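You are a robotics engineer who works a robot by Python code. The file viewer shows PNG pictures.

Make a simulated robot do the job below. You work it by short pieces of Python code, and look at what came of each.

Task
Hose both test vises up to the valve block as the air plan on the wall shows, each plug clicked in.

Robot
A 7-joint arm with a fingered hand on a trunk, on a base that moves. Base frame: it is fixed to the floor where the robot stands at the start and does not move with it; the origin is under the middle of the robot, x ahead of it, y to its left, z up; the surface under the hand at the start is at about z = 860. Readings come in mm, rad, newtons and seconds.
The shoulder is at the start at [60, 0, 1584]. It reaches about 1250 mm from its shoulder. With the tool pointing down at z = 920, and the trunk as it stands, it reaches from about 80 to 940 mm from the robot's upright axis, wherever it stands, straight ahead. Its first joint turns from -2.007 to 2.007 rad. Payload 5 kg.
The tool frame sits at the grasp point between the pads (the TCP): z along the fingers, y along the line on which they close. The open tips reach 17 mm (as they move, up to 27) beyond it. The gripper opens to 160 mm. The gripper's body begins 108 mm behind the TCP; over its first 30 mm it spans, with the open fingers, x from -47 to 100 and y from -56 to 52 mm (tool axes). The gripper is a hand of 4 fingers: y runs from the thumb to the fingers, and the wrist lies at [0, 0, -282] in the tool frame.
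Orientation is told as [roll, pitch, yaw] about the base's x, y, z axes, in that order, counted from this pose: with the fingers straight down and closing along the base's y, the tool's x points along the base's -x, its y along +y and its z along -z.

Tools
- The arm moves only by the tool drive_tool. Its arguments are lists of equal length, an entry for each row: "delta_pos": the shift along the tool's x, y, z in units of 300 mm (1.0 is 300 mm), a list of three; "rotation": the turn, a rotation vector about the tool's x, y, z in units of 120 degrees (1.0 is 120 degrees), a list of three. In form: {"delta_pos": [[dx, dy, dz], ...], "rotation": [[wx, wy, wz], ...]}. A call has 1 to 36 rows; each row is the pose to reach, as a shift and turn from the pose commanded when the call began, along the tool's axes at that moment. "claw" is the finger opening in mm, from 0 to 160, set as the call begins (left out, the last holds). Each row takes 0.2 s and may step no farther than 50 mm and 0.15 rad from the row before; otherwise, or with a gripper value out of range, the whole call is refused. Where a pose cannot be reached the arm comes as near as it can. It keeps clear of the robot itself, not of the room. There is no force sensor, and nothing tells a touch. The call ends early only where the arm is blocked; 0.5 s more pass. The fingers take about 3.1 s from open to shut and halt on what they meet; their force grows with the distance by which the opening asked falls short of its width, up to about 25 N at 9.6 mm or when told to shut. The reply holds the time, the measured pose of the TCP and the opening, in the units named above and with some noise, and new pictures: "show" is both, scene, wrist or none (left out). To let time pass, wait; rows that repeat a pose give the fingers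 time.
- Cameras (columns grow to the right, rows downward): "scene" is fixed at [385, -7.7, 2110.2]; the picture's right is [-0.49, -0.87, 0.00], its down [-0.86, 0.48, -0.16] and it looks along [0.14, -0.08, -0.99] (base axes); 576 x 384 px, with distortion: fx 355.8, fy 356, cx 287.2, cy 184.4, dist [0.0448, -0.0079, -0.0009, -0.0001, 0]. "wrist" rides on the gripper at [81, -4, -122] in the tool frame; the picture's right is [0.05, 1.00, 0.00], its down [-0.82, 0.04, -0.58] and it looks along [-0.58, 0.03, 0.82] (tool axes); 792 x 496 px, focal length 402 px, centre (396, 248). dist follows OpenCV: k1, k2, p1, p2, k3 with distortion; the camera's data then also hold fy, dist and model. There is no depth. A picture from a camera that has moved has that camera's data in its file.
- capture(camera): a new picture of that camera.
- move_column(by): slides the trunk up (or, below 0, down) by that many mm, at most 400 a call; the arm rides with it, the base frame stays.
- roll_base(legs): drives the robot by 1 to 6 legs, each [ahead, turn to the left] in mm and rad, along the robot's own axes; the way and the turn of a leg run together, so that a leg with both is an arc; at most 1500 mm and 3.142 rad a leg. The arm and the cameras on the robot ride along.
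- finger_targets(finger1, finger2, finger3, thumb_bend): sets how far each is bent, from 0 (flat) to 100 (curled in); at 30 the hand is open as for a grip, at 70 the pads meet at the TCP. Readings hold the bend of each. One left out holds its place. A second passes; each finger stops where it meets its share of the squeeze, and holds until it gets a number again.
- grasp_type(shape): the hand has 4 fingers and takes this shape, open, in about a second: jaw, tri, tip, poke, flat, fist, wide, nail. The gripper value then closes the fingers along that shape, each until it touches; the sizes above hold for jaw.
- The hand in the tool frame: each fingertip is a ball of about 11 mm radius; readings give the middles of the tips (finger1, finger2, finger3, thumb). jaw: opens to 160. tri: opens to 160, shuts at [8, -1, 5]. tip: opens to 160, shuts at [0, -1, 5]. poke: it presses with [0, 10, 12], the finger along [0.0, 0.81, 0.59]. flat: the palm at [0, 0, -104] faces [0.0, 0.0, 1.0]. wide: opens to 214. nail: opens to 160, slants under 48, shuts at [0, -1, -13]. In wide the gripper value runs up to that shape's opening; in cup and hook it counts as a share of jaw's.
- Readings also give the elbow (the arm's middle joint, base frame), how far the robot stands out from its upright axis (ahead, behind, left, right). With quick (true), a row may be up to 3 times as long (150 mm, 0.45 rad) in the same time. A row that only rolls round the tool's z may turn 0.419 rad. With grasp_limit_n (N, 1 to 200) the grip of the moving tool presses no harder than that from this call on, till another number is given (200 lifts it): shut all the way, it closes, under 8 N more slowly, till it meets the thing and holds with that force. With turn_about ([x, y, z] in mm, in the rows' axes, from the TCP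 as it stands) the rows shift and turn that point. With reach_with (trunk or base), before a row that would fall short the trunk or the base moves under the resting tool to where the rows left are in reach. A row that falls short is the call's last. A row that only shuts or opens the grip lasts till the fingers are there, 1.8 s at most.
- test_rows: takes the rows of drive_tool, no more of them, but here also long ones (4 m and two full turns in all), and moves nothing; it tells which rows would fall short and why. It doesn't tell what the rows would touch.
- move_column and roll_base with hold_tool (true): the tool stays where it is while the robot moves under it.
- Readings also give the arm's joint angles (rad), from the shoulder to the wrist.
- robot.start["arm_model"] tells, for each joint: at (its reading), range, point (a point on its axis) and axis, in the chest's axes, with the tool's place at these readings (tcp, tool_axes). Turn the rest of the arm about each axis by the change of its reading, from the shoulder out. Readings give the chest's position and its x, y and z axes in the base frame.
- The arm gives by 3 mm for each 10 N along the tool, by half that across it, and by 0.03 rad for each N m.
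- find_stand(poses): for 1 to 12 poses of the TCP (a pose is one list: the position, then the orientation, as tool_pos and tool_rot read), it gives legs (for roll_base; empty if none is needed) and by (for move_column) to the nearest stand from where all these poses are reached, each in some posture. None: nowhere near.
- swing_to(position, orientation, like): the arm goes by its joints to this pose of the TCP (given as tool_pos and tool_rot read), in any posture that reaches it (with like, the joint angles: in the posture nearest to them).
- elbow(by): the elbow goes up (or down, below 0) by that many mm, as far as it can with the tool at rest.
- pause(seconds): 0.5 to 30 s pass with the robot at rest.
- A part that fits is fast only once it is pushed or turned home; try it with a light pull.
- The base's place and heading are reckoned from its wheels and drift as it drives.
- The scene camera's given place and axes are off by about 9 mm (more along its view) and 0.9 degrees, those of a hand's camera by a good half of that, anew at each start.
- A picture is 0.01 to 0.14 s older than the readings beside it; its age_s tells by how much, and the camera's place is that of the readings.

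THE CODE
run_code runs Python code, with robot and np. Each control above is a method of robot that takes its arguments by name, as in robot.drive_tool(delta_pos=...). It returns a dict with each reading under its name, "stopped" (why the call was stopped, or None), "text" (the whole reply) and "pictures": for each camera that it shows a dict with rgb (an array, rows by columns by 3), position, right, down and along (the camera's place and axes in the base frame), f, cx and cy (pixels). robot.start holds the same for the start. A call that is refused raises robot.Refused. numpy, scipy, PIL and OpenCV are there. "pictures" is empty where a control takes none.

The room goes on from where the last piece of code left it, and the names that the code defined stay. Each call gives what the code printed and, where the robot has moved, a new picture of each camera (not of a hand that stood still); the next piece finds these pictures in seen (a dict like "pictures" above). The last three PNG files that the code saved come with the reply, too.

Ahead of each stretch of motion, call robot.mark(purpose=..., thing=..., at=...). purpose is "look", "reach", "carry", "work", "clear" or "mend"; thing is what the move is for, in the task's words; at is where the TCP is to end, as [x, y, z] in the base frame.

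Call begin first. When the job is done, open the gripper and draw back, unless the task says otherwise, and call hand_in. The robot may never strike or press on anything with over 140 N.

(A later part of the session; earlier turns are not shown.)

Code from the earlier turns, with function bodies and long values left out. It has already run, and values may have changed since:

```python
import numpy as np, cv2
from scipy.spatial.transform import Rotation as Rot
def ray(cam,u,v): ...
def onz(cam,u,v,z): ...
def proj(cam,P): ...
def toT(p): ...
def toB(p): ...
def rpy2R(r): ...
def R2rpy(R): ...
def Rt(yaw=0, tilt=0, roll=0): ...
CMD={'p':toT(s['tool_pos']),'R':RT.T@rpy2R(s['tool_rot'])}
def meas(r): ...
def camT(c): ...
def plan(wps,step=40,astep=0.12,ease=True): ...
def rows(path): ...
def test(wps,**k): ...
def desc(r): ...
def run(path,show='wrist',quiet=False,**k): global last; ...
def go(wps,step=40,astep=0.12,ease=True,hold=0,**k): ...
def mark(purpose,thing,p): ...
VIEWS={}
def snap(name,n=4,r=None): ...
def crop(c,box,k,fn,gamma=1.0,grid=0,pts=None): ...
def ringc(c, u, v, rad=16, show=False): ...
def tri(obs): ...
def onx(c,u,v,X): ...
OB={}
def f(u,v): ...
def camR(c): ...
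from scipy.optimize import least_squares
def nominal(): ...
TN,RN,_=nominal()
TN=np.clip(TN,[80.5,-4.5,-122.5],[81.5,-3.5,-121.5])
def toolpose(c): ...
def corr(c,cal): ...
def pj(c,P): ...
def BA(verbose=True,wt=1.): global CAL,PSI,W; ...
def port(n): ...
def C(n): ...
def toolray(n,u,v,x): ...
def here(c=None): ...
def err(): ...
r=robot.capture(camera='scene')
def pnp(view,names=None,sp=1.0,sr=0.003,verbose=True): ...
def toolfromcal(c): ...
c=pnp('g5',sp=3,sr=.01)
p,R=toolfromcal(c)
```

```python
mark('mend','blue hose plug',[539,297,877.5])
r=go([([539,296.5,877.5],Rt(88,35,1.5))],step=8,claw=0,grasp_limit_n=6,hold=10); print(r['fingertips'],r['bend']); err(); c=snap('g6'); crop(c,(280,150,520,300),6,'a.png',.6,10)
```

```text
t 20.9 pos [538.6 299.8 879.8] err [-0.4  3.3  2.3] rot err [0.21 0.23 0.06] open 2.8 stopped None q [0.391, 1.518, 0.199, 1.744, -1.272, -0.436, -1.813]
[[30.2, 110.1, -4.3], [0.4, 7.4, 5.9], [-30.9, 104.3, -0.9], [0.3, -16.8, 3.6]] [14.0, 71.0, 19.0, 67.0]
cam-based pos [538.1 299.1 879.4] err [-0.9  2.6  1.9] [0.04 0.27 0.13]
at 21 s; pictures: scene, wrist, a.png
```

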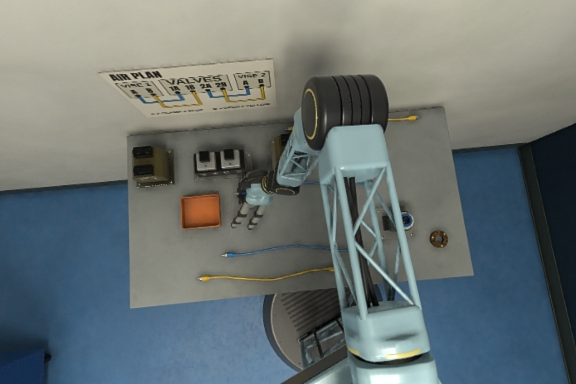

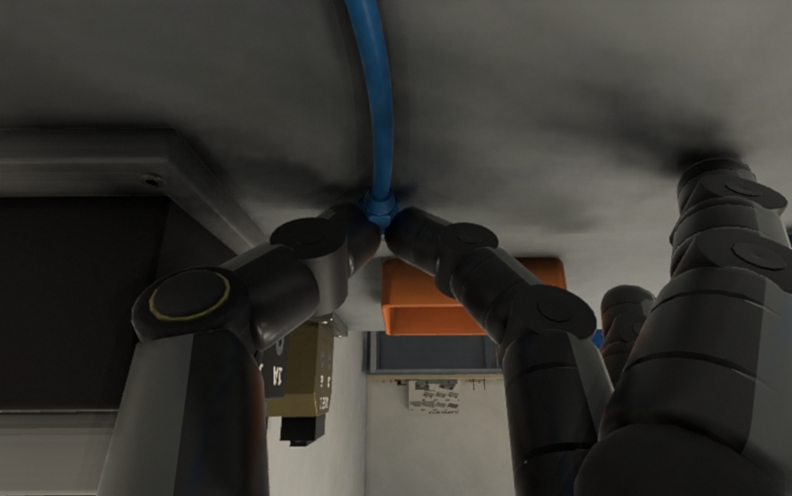

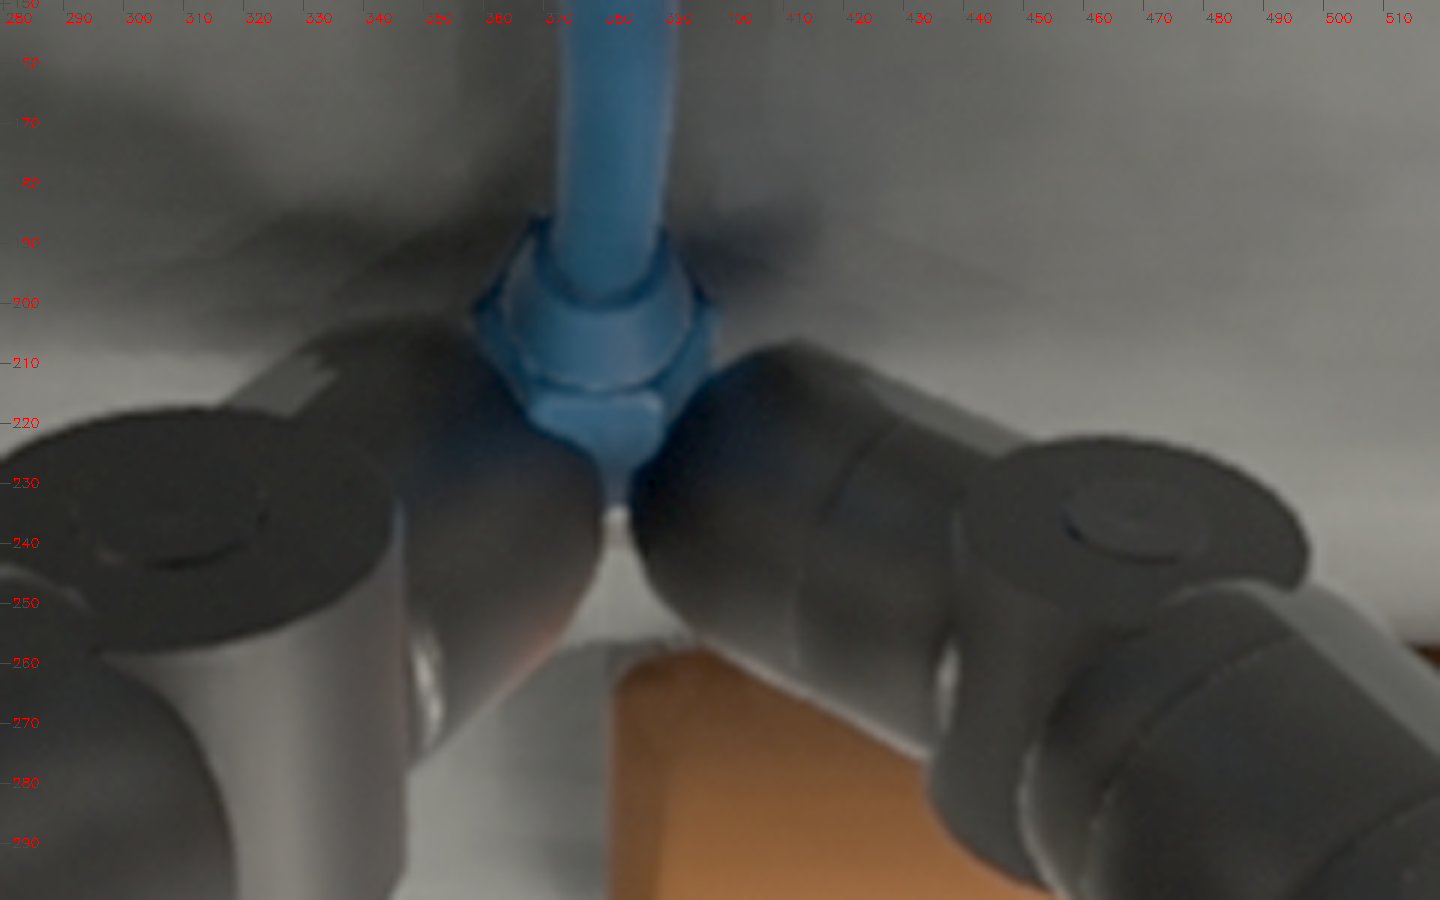

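```python
mark('mend','blue hose plug',[494,296.5,877.5])
r=go([([494,294,877.5],Rt(84,35,1.5))],step=10); print(r['fingertips'],r['bend']); err(); c=snap('g7'); crop(c,(280,150,520,300),6,'a.png',.6,10)
```

```text
t 22.4 pos [493.7 296.1 881.3] err [-0.3  2.1  3.8] rot err [-0.15  0.92  0.22] open 2.5 stopped None q [0.353, 1.525, 0.164, 1.843, -1.012, -0.527, -1.997]
[[29.5, 105.2, -0.3], [-0.1, 6.1, 6.7], [-29.7, 104.2, 0.5], [0.3, -16.8, 3.6]] [19.0, 71.0, 20.0, 67.0]
cam-based pos [493.6 294.5 880. ] err [-0.4  0.5  2.5] [-0.16  1.01  0.23]
at 22 s; pictures: scene, wrist, a.png
```

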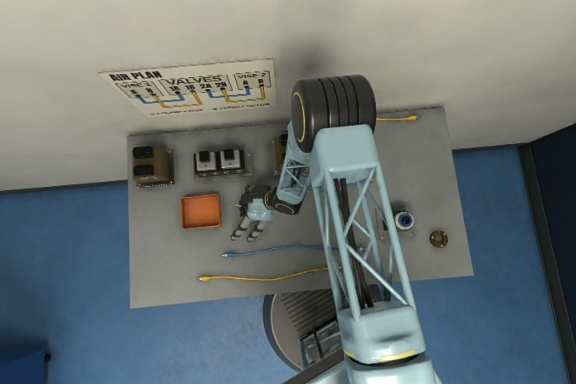

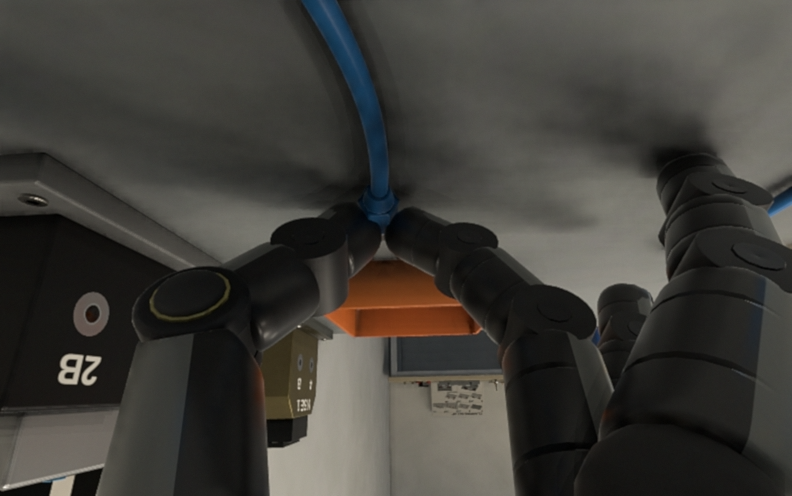

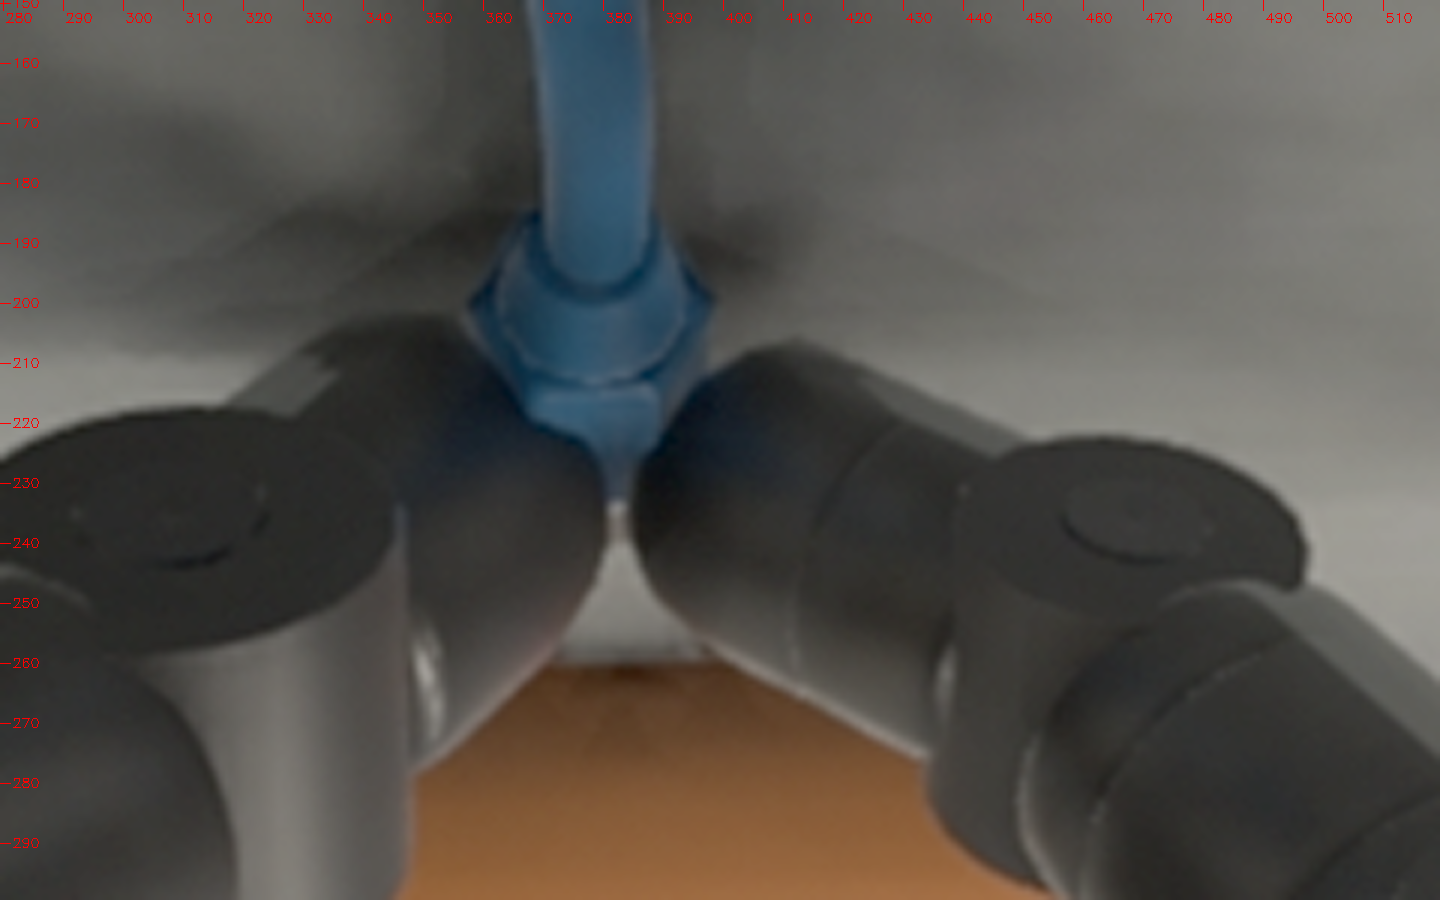

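```python
mark('carry','blue hose plug',[494,294,905])
r=go([([494,294,905],Rt(84,35,1.5))],step=8); print(r['fingertips'],r['bend']); err(); c=snap('g8'); crop(c,(280,150,520,300),6,'a.png',.6,10)
```

```text
t 23.9 pos [491.8 296.9 906.1] err [-2.2  2.9  1.1] rot err [-0.04 -0.04  0.2 ] open 0.8 stopped None q [0.337, 1.477, 0.152, 1.902, -0.97, -0.559, -2.026]
[[29.3, 95.4, 4.3], [-0.3, 4.4, 5.0], [-30.8, 95.7, 4.2], [0.5, -15.2, 2.6]] [26.0, 72.0, 25.0, 68.0]
cam-based pos [492.2 295.3 905.2] err [-1.8  1.3  0.2] [-0.02  0.02  0.08]
at 24 s; pictures: scene, wrist, a.png
```

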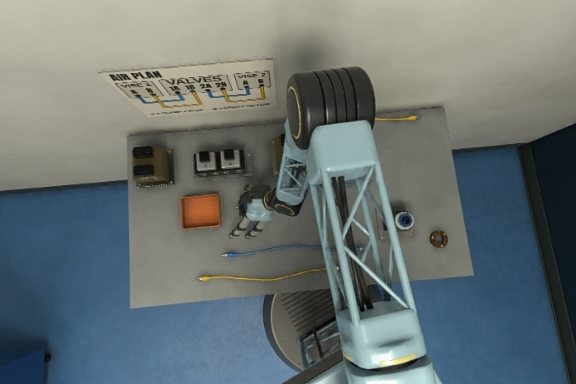

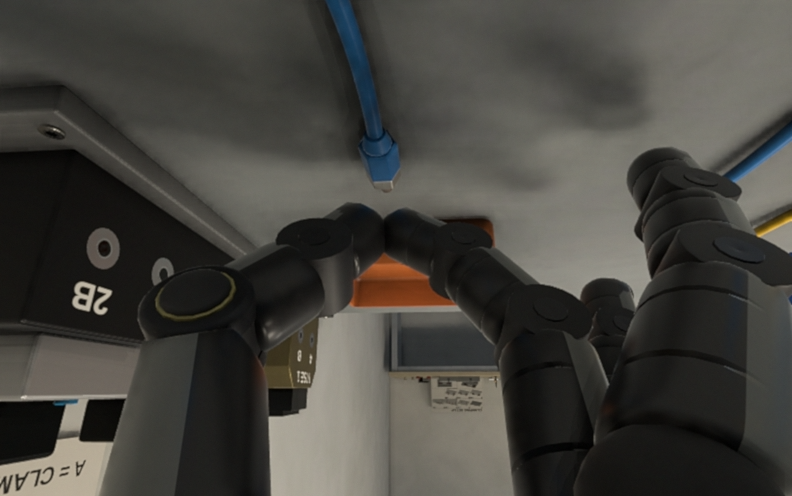

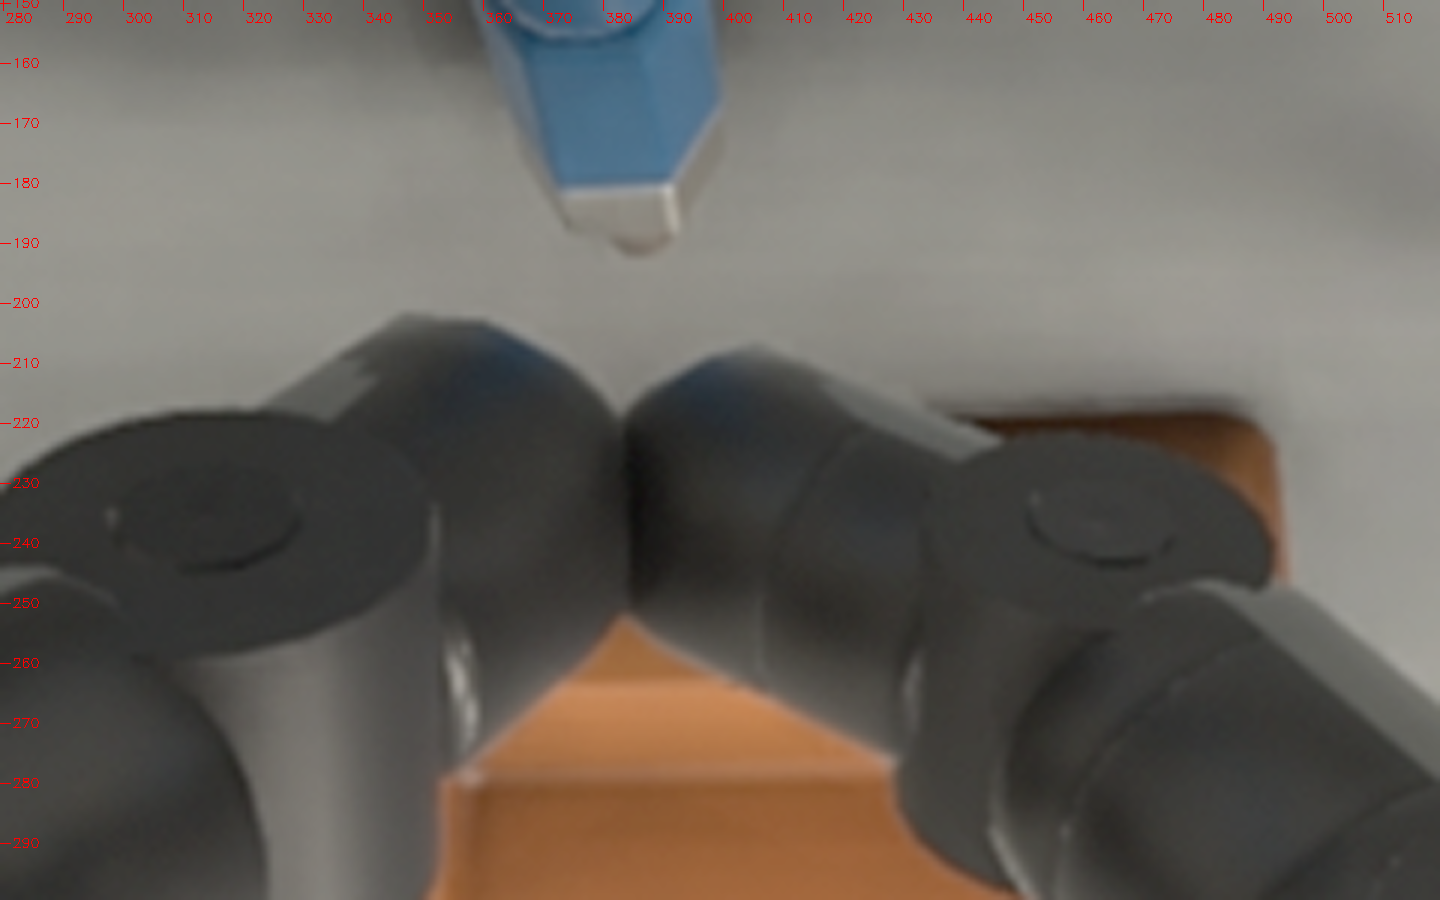

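```python
c=C('g8')
for n,uv in {'cornerL':(358.5,146),'cornerR':(397,144.5),'topfrontL':(373,181),'topfrontR':(390.5,180.5)}.items(): print(n,onz(c,*uv,866.7 if 'corner' in n else 873.5).round(1))
mark('reach','blue hose plug',[495,300,885])
r=robot.grasp_type(shape='nail')
r=go([([495,299,890],Rt(89,0,0))],step=10,astep=0.06,claw=28,grasp_limit_n=200); print(r['fingertips'],r['bend']); err(); c=snap('n1'); crop(c,(240,130,560,350),5,'a.png',.6,10)
```

```text
cornerL [505.6 286.9 866.7]
cornerR [489.9 286.8 866.7]
topfrontL [501.5 304.  873.5]
topfrontR [493.8 304.  873.5]
t 27.7 pos [493.5 300.7 889.6] err [-1.5  1.7 -0.4] rot err [ 0.18  0.17 -0.15] open 30.0 stopped None q [-0.168, 1.381, -0.028, 1.812, -0.564, -0.059, -1.977]
[[30.8, 122.0, -11.3], [0.9, 24.2, -11.9], [-30.3, 123.8, -14.4], [0.1, -31.4, -13.0]] [3.0, 69.0, 2.0, 51.0]
cam-based pos [493.6 301.5 890.4] err [-1.4  2.5  0.4] [ 0.18  0.16 -0.17]
at 28 s; pictures: scene, wrist, a.png
```

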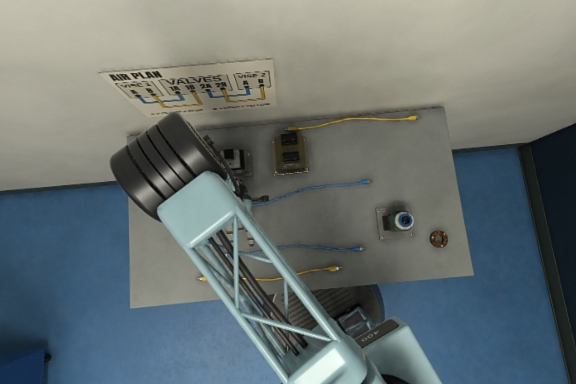

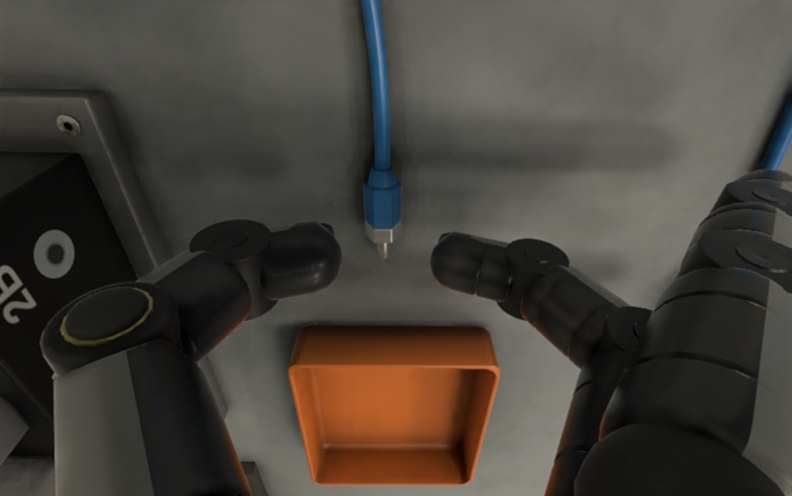

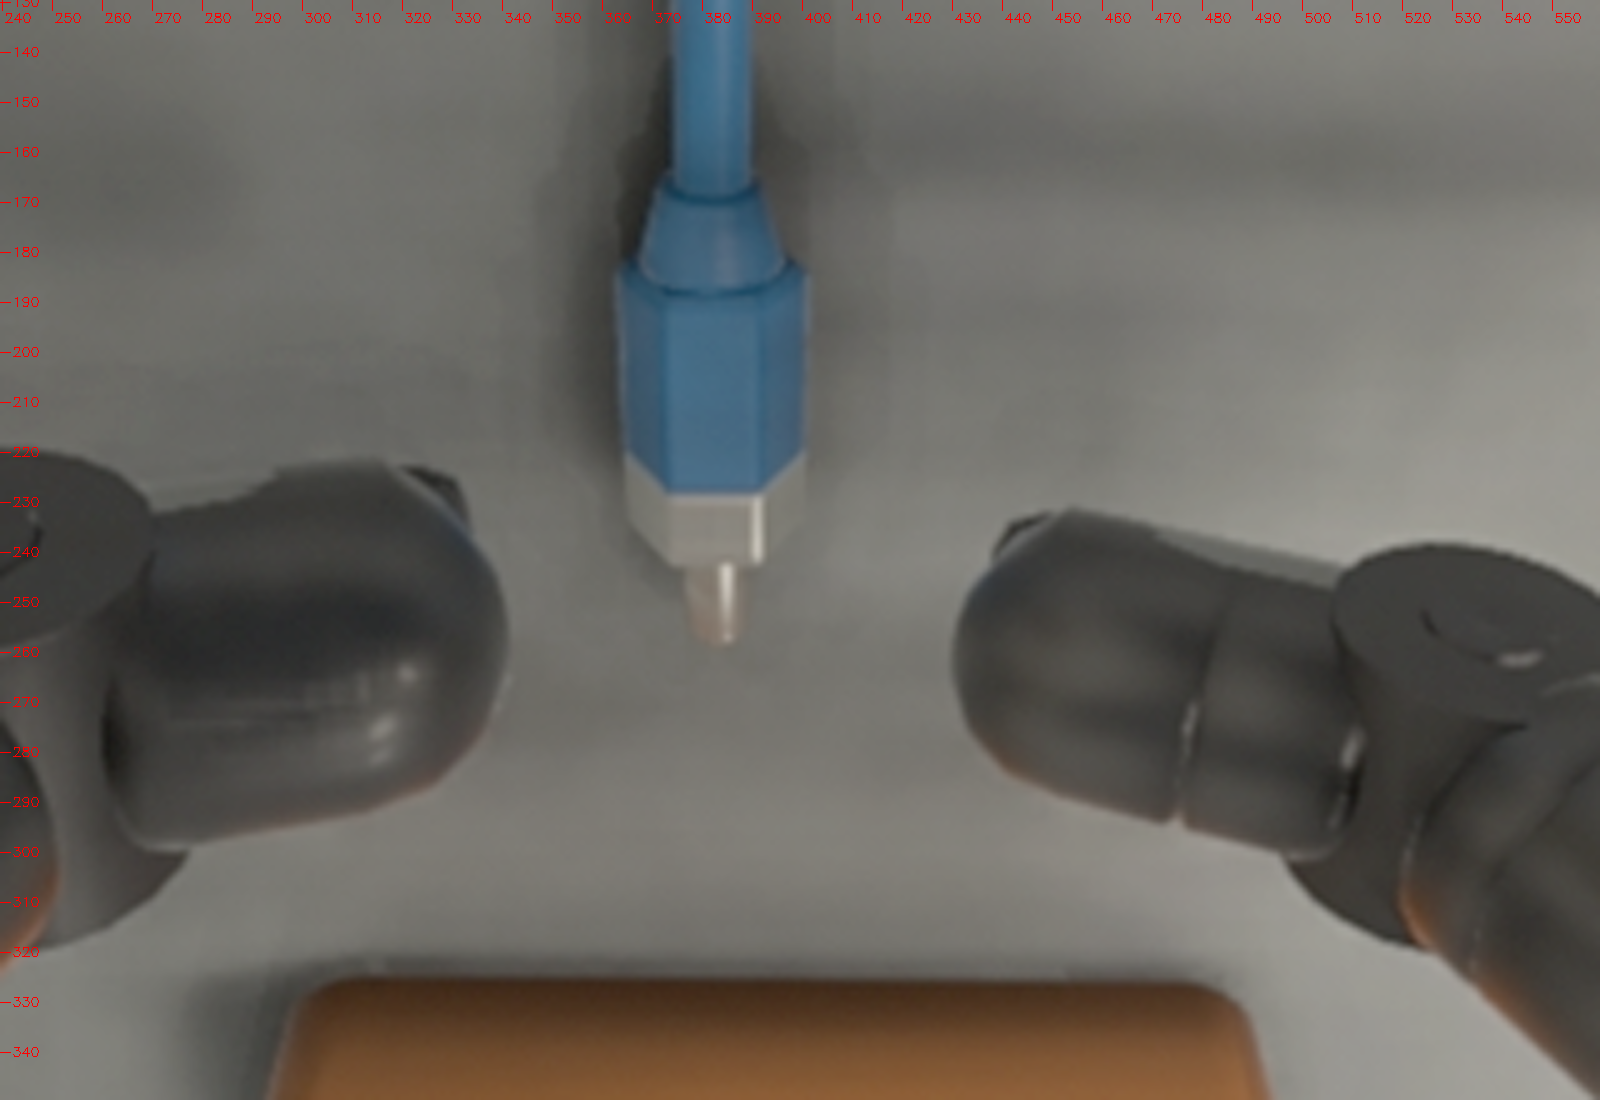

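```python
c=C('n1')
Q={n:onz(c,*uv,866.7) for n,uv in {'rearL':(362.7,183),'rearR':(401.3,183),'fL':(364.5,221),'fR':(400.3,220),'tip':(383,257)}.items()}
for k,v in Q.items(): print(k,v.round(1))
p,R=toolpose(VIEWS['n1'])
for uv in [(331,226),(333,234),(439,239),(446,233)]:
    o,d=ray(c,*uv); o=R.T@(o-p); d=R.T@d; print([ (o+d*(z-o[2])/d[2]).round(1) for z in(-3,0,3)])
```

```text
rearL [506.5 288.5 866.7]
rearR [490.2 288.1 866.7]
fL [506.  307.4 866.7]
fR [490.  306.4 866.7]
tip [497.5 327.4 866.7]
[array([  7.8, -23.4,  -3. ]), array([  5.9, -23.9,   0. ]), array([  3.9, -24.3,   3. ])]
[array([  4.2, -22.8,  -3. ]), array([  2.2, -23.3,   0. ]), array([  0.2, -23.7,   3. ])]
[array([ 3.8, 17.6, -3. ]), array([ 1.8, 18.1,  0. ]), array([-0.2, 18.6,  3. ])]
[array([ 6.7, 19.9, -3. ]), array([ 4.7, 20.5,  0. ]), array([ 2.8, 21.1,  3. ])]
at 28 s; pictures: none, as the robot has not moved
```

```python
CMD['p']=CMD['p']+[-1.2,1.8,0]
mark('reach','blue hose plug',[495,297.5,860])
r=go([([495,297.5,868],Rt(90.8,0,0)),([495,297.5,860],Rt(90.8,0,0))],step=8); print(r['fingertips'],r['bend']); err(); c=snap('n2'); crop(c,(280,170,520,320),6,'a.png',.6,10)
r=go([(CMD['p'],CMD['R'])],claw=0,grasp_limit_n=10); print(r['fingertips'],r['bend']); err(); c=snap('n3'); crop(c,(280,170,520,320),6,'b.png',.6,10)
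```

```text
t 29.3 pos [494.7 298.4 858.6] err [-0.3  0.9 -1.4] rot err [ 0.17  0.23 -0.4 ] open 28.9 stopped None q [-0.166, 1.443, -0.031, 1.751, -0.585, -0.063, -1.984]
[[30.8, 122.0, -11.3], [-0.3, 24.7, -12.0], [-30.8, 124.5, -14.9], [-0.2, -27.0, -13.4]] [3.0, 68.0, 1.0, 53.0]
cam-based pos [496.3 298.  858.8] err [ 1.3  0.5 -1.2] [ 0.15  0.25 -0.27]
t 30.8 pos [495.7 299.9 860.3] err [0.7 2.4 0.3] rot err [0.05 0.23 0.06] open 9.6 stopped None q [-0.162, 1.442, -0.03, 1.751, -0.59, -0.059, -1.988]
[[29.8, 117.7, -8.8], [-0.3, 11.6, -13.1], [-30.2, 117.6, -10.7], [-0.2, -18.5, -14.0]] [7.0, 74.0, 7.0, 57.0]
cam-based pos [495.6 297.9 860.8] err [0.6 0.4 0.8] [0.11 0.3  0.08]
at 31 s; pictures: scene, wrist, a.png, b.png
```

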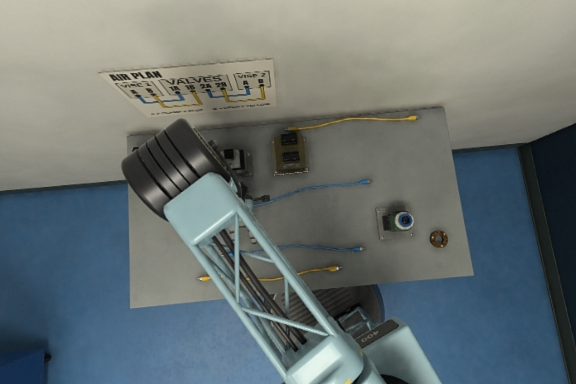

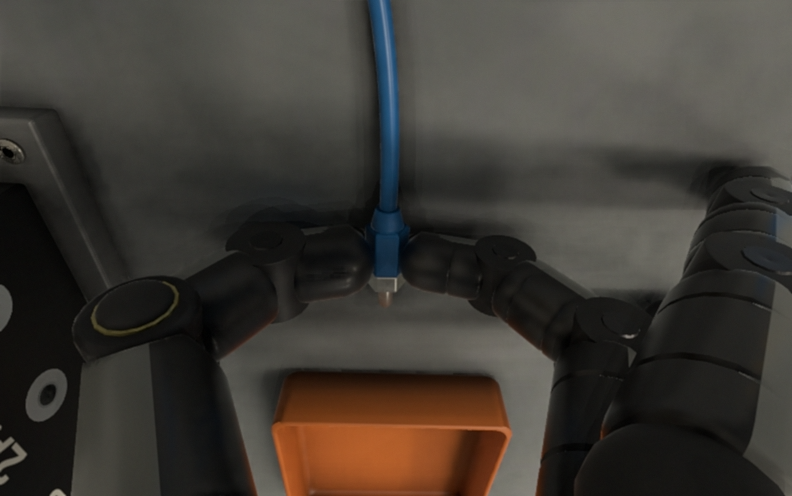

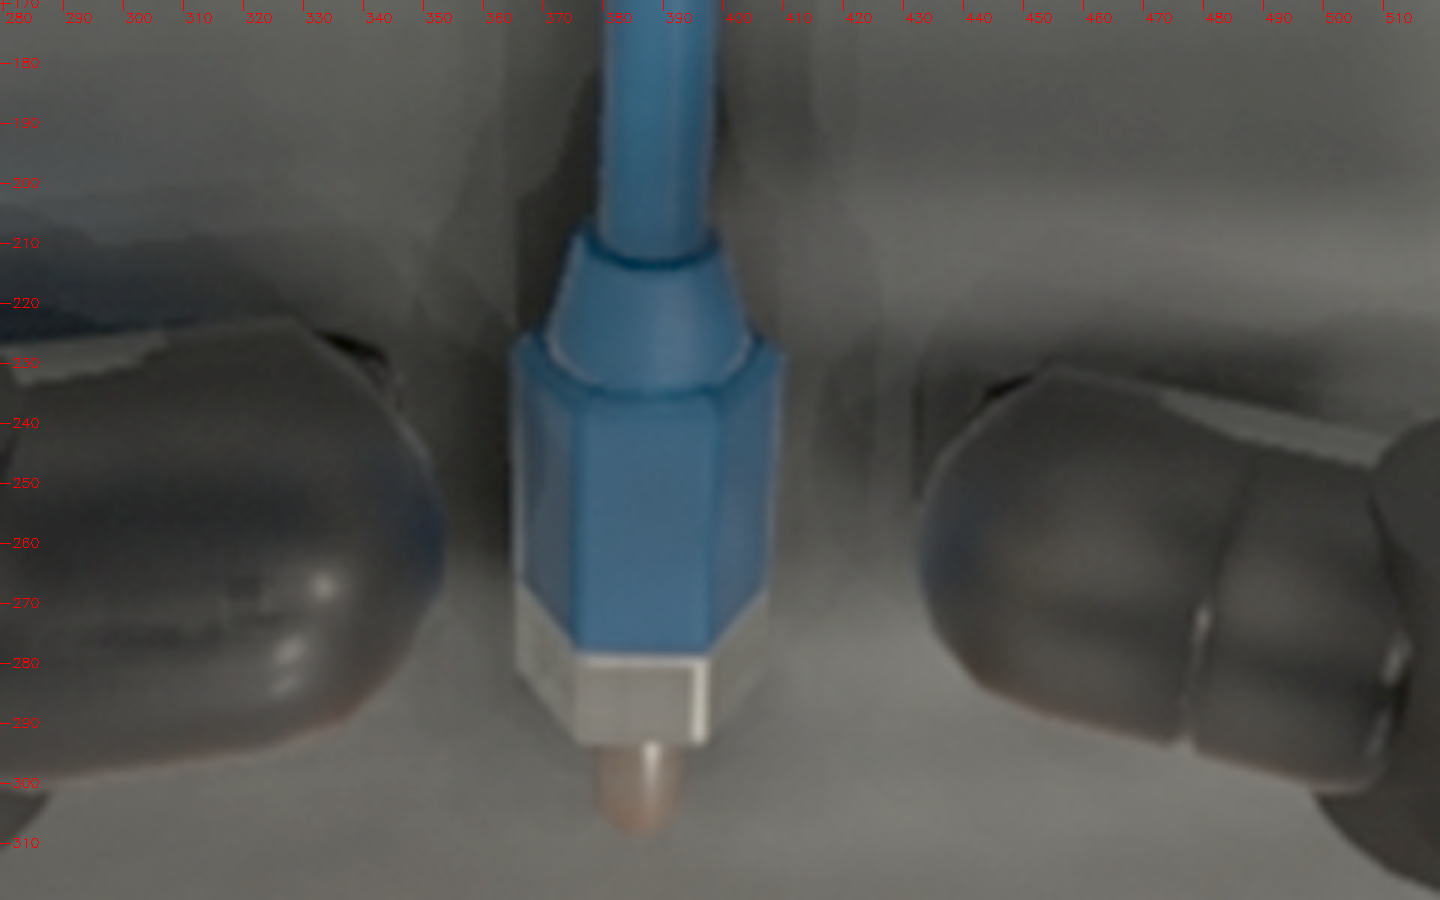

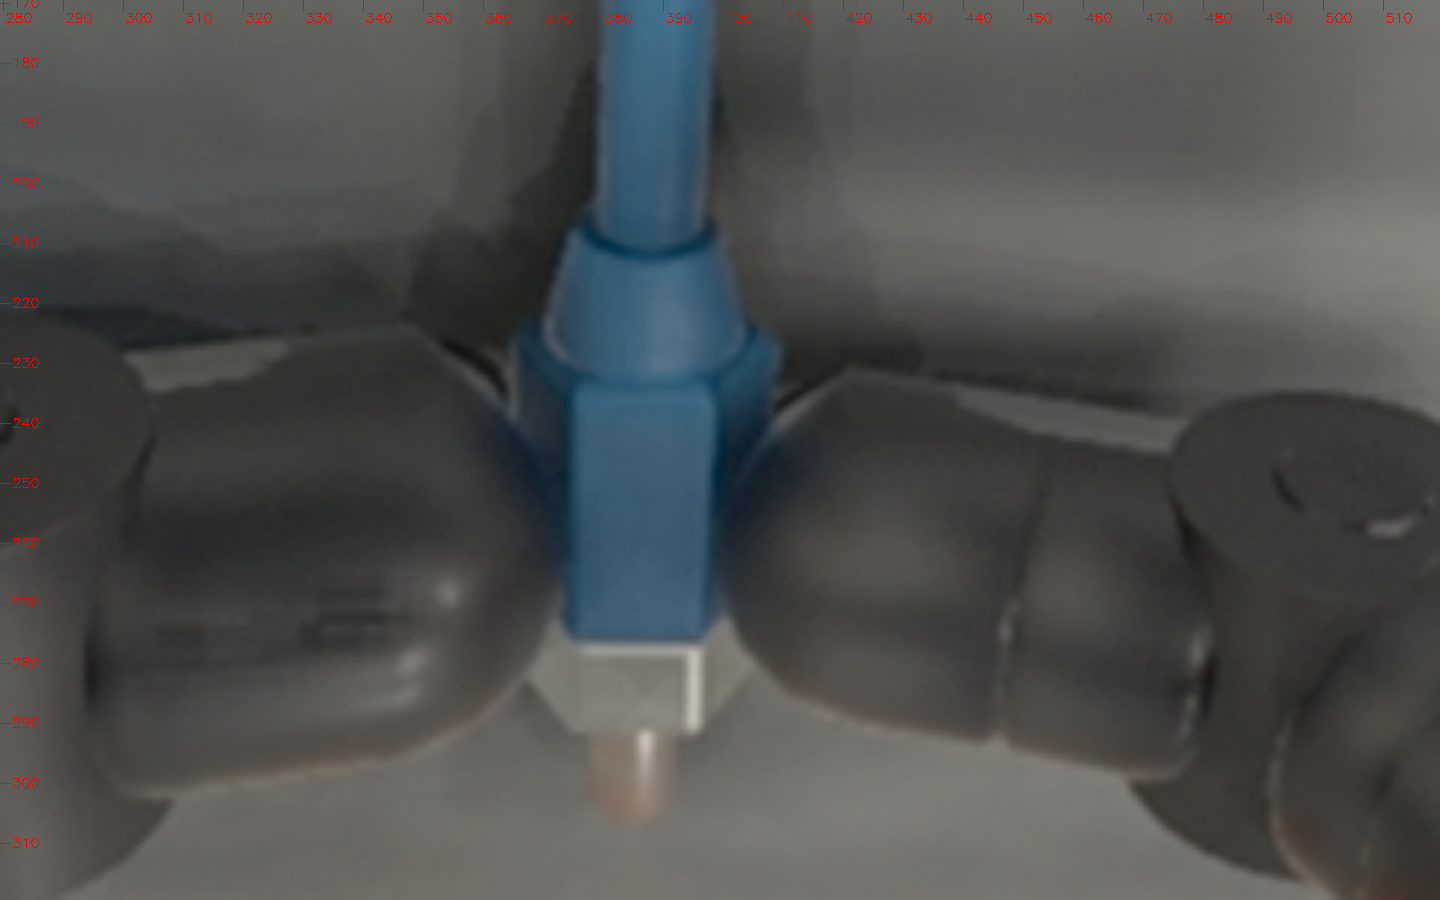

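```python
mark('carry','blue hose plug',[495,297.5,890])
r=go([([495,297.5,890],Rt(90.8,0,0))],step=8); print(r['fingertips'],r['bend']); err(); c=snap('n4'); crop(c,(280,170,520,320),6,'a.png',.6,10)
```

```text
t 32.3 pos [496.3 298.4 890.7] err [1.3 0.9 0.7] rot err [0.05 0.17 0.06] open 5.0 stopped None q [-0.162, 1.381, -0.03, 1.81, -0.599, -0.058, -1.983]
[[30.7, 97.1, 3.0], [0.4, 11.8, -11.1], [-30.2, 97.2, 3.5], [-0.3, -17.3, -13.7]] [25.0, 74.0, 25.0, 58.0]
cam-based pos [497.3 298.  889.5] err [ 2.3  0.5 -0.5] [0.11 0.18 0.16]
at 32 s; pictures: scene, wrist, a.png
```

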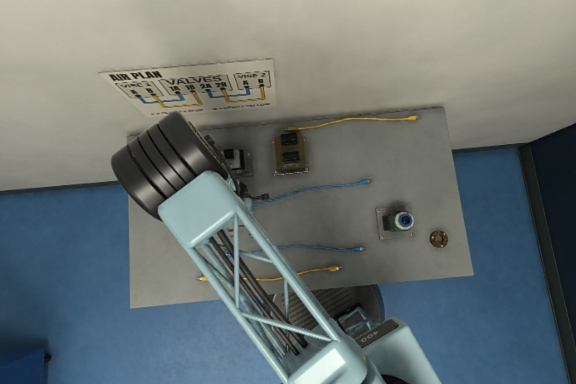

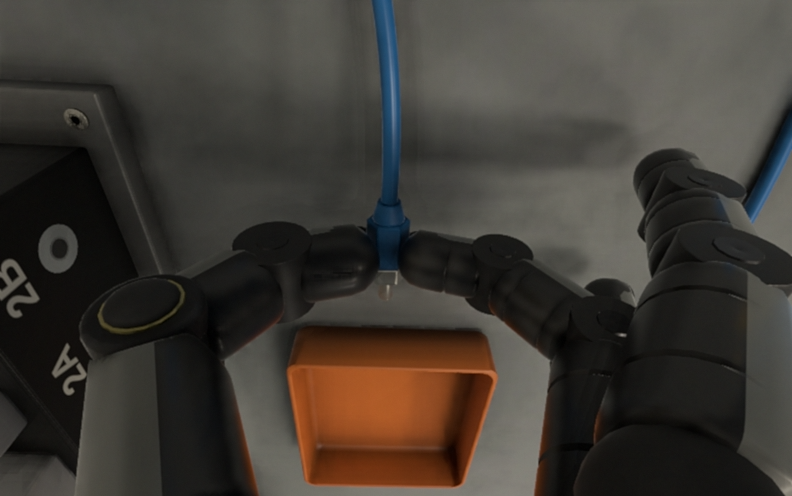

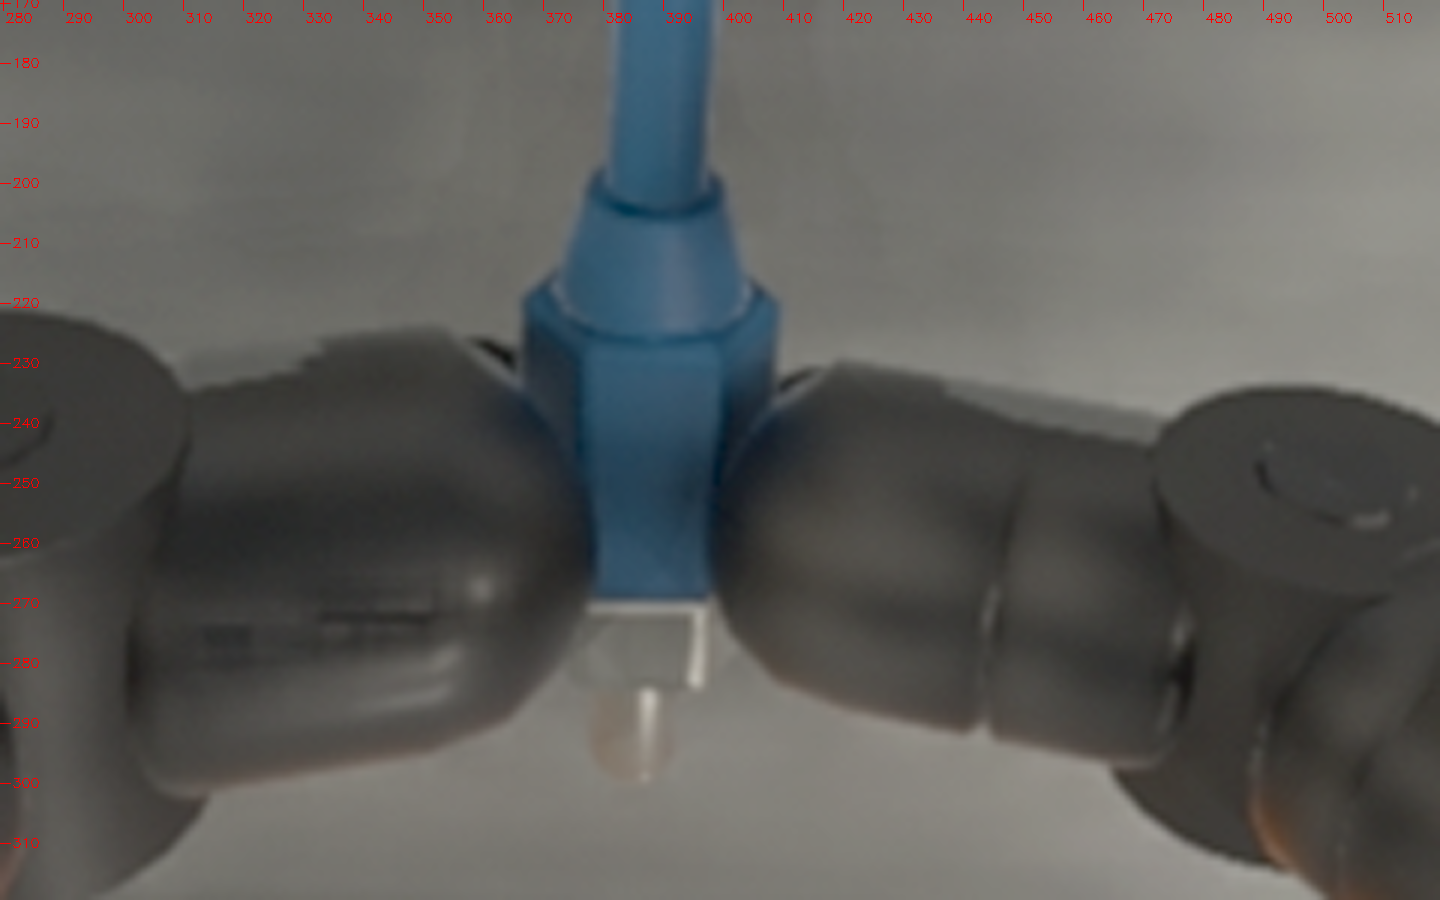

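```python
mark('carry','blue hose plug',[500,315,915])
r=go([([500,315,915],Rt(60,0,8))],step=15,astep=0.1,claw=0,grasp_limit_n=25); print(r['fingertips'],r['bend']); err(); c=snap('n5'); crop(c,(280,170,520,320),6,'a.png',.6,10)
```

```text
t 34.2 pos [500.1 316.6 915.2] err [0.1 1.6 0.2] rot err [-0.16  0.18  0.03] open 3.1 stopped None q [0.054, 1.353, 0.164, 1.772, -0.426, 0.117, -1.785]
[[30.3, 94.6, 3.6], [0.4, 11.8, -11.1], [-29.7, 94.6, 4.7], [0.3, -16.3, -13.2]] [26.0, 74.0, 27.0, 59.0]
cam-based pos [500.2 317.  915.9] err [0.2 2.  0.9] [-0.07  0.27  0.12]
at 34 s; pictures: scene, wrist, a.png
```

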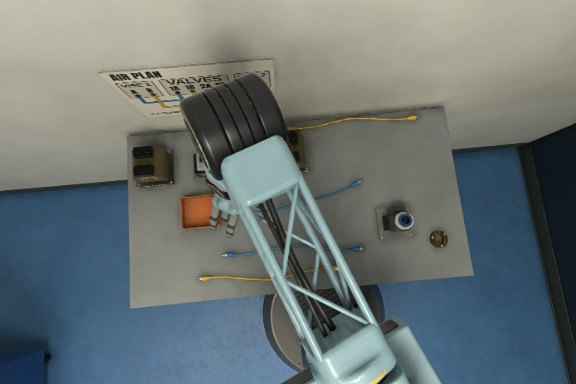

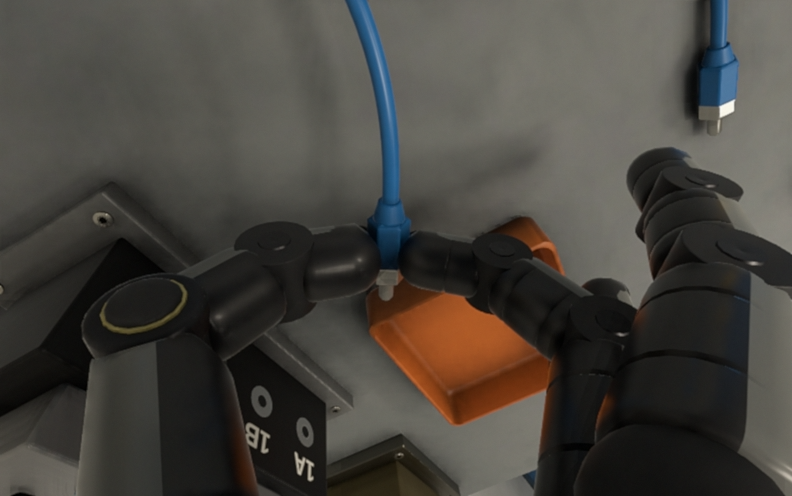

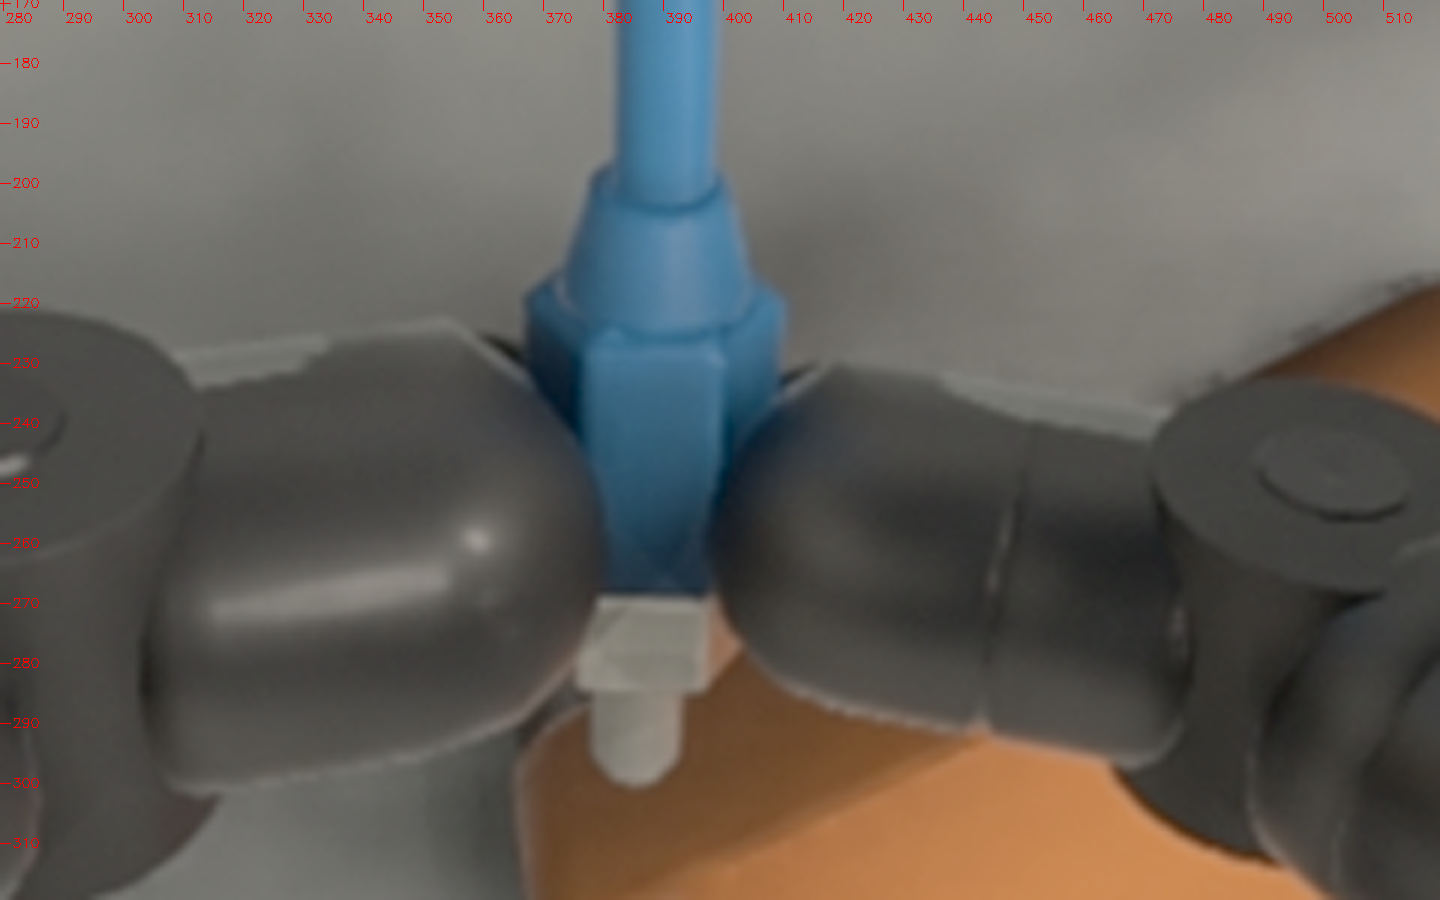

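```python
r=robot.finger_targets(finger1=0,finger3=0); last=r; desc(r); print(r['fingertips'],r['bend'],r['shape']); c=snap('n6'); crop(c,(280,170,520,320),6,'a.png',.6,10)
```

```text
t 35.1 pos [500.1 316.1 915.1] err [0.1 1.1 0.1] rot err [-0.11  0.15  0.26] open 128.8 stopped None q [0.054, 1.353, 0.166, 1.772, -0.426, 0.117, -1.787]
[[30.7, 123.6, -14.8], [0.4, 11.8, -11.1], [-30.7, 123.8, -15.4], [0.3, -16.3, -13.2]] [3.0, 74.0, 2.0, 59.0] fingers
at 35 s; pictures: scene, wrist, a.png
```

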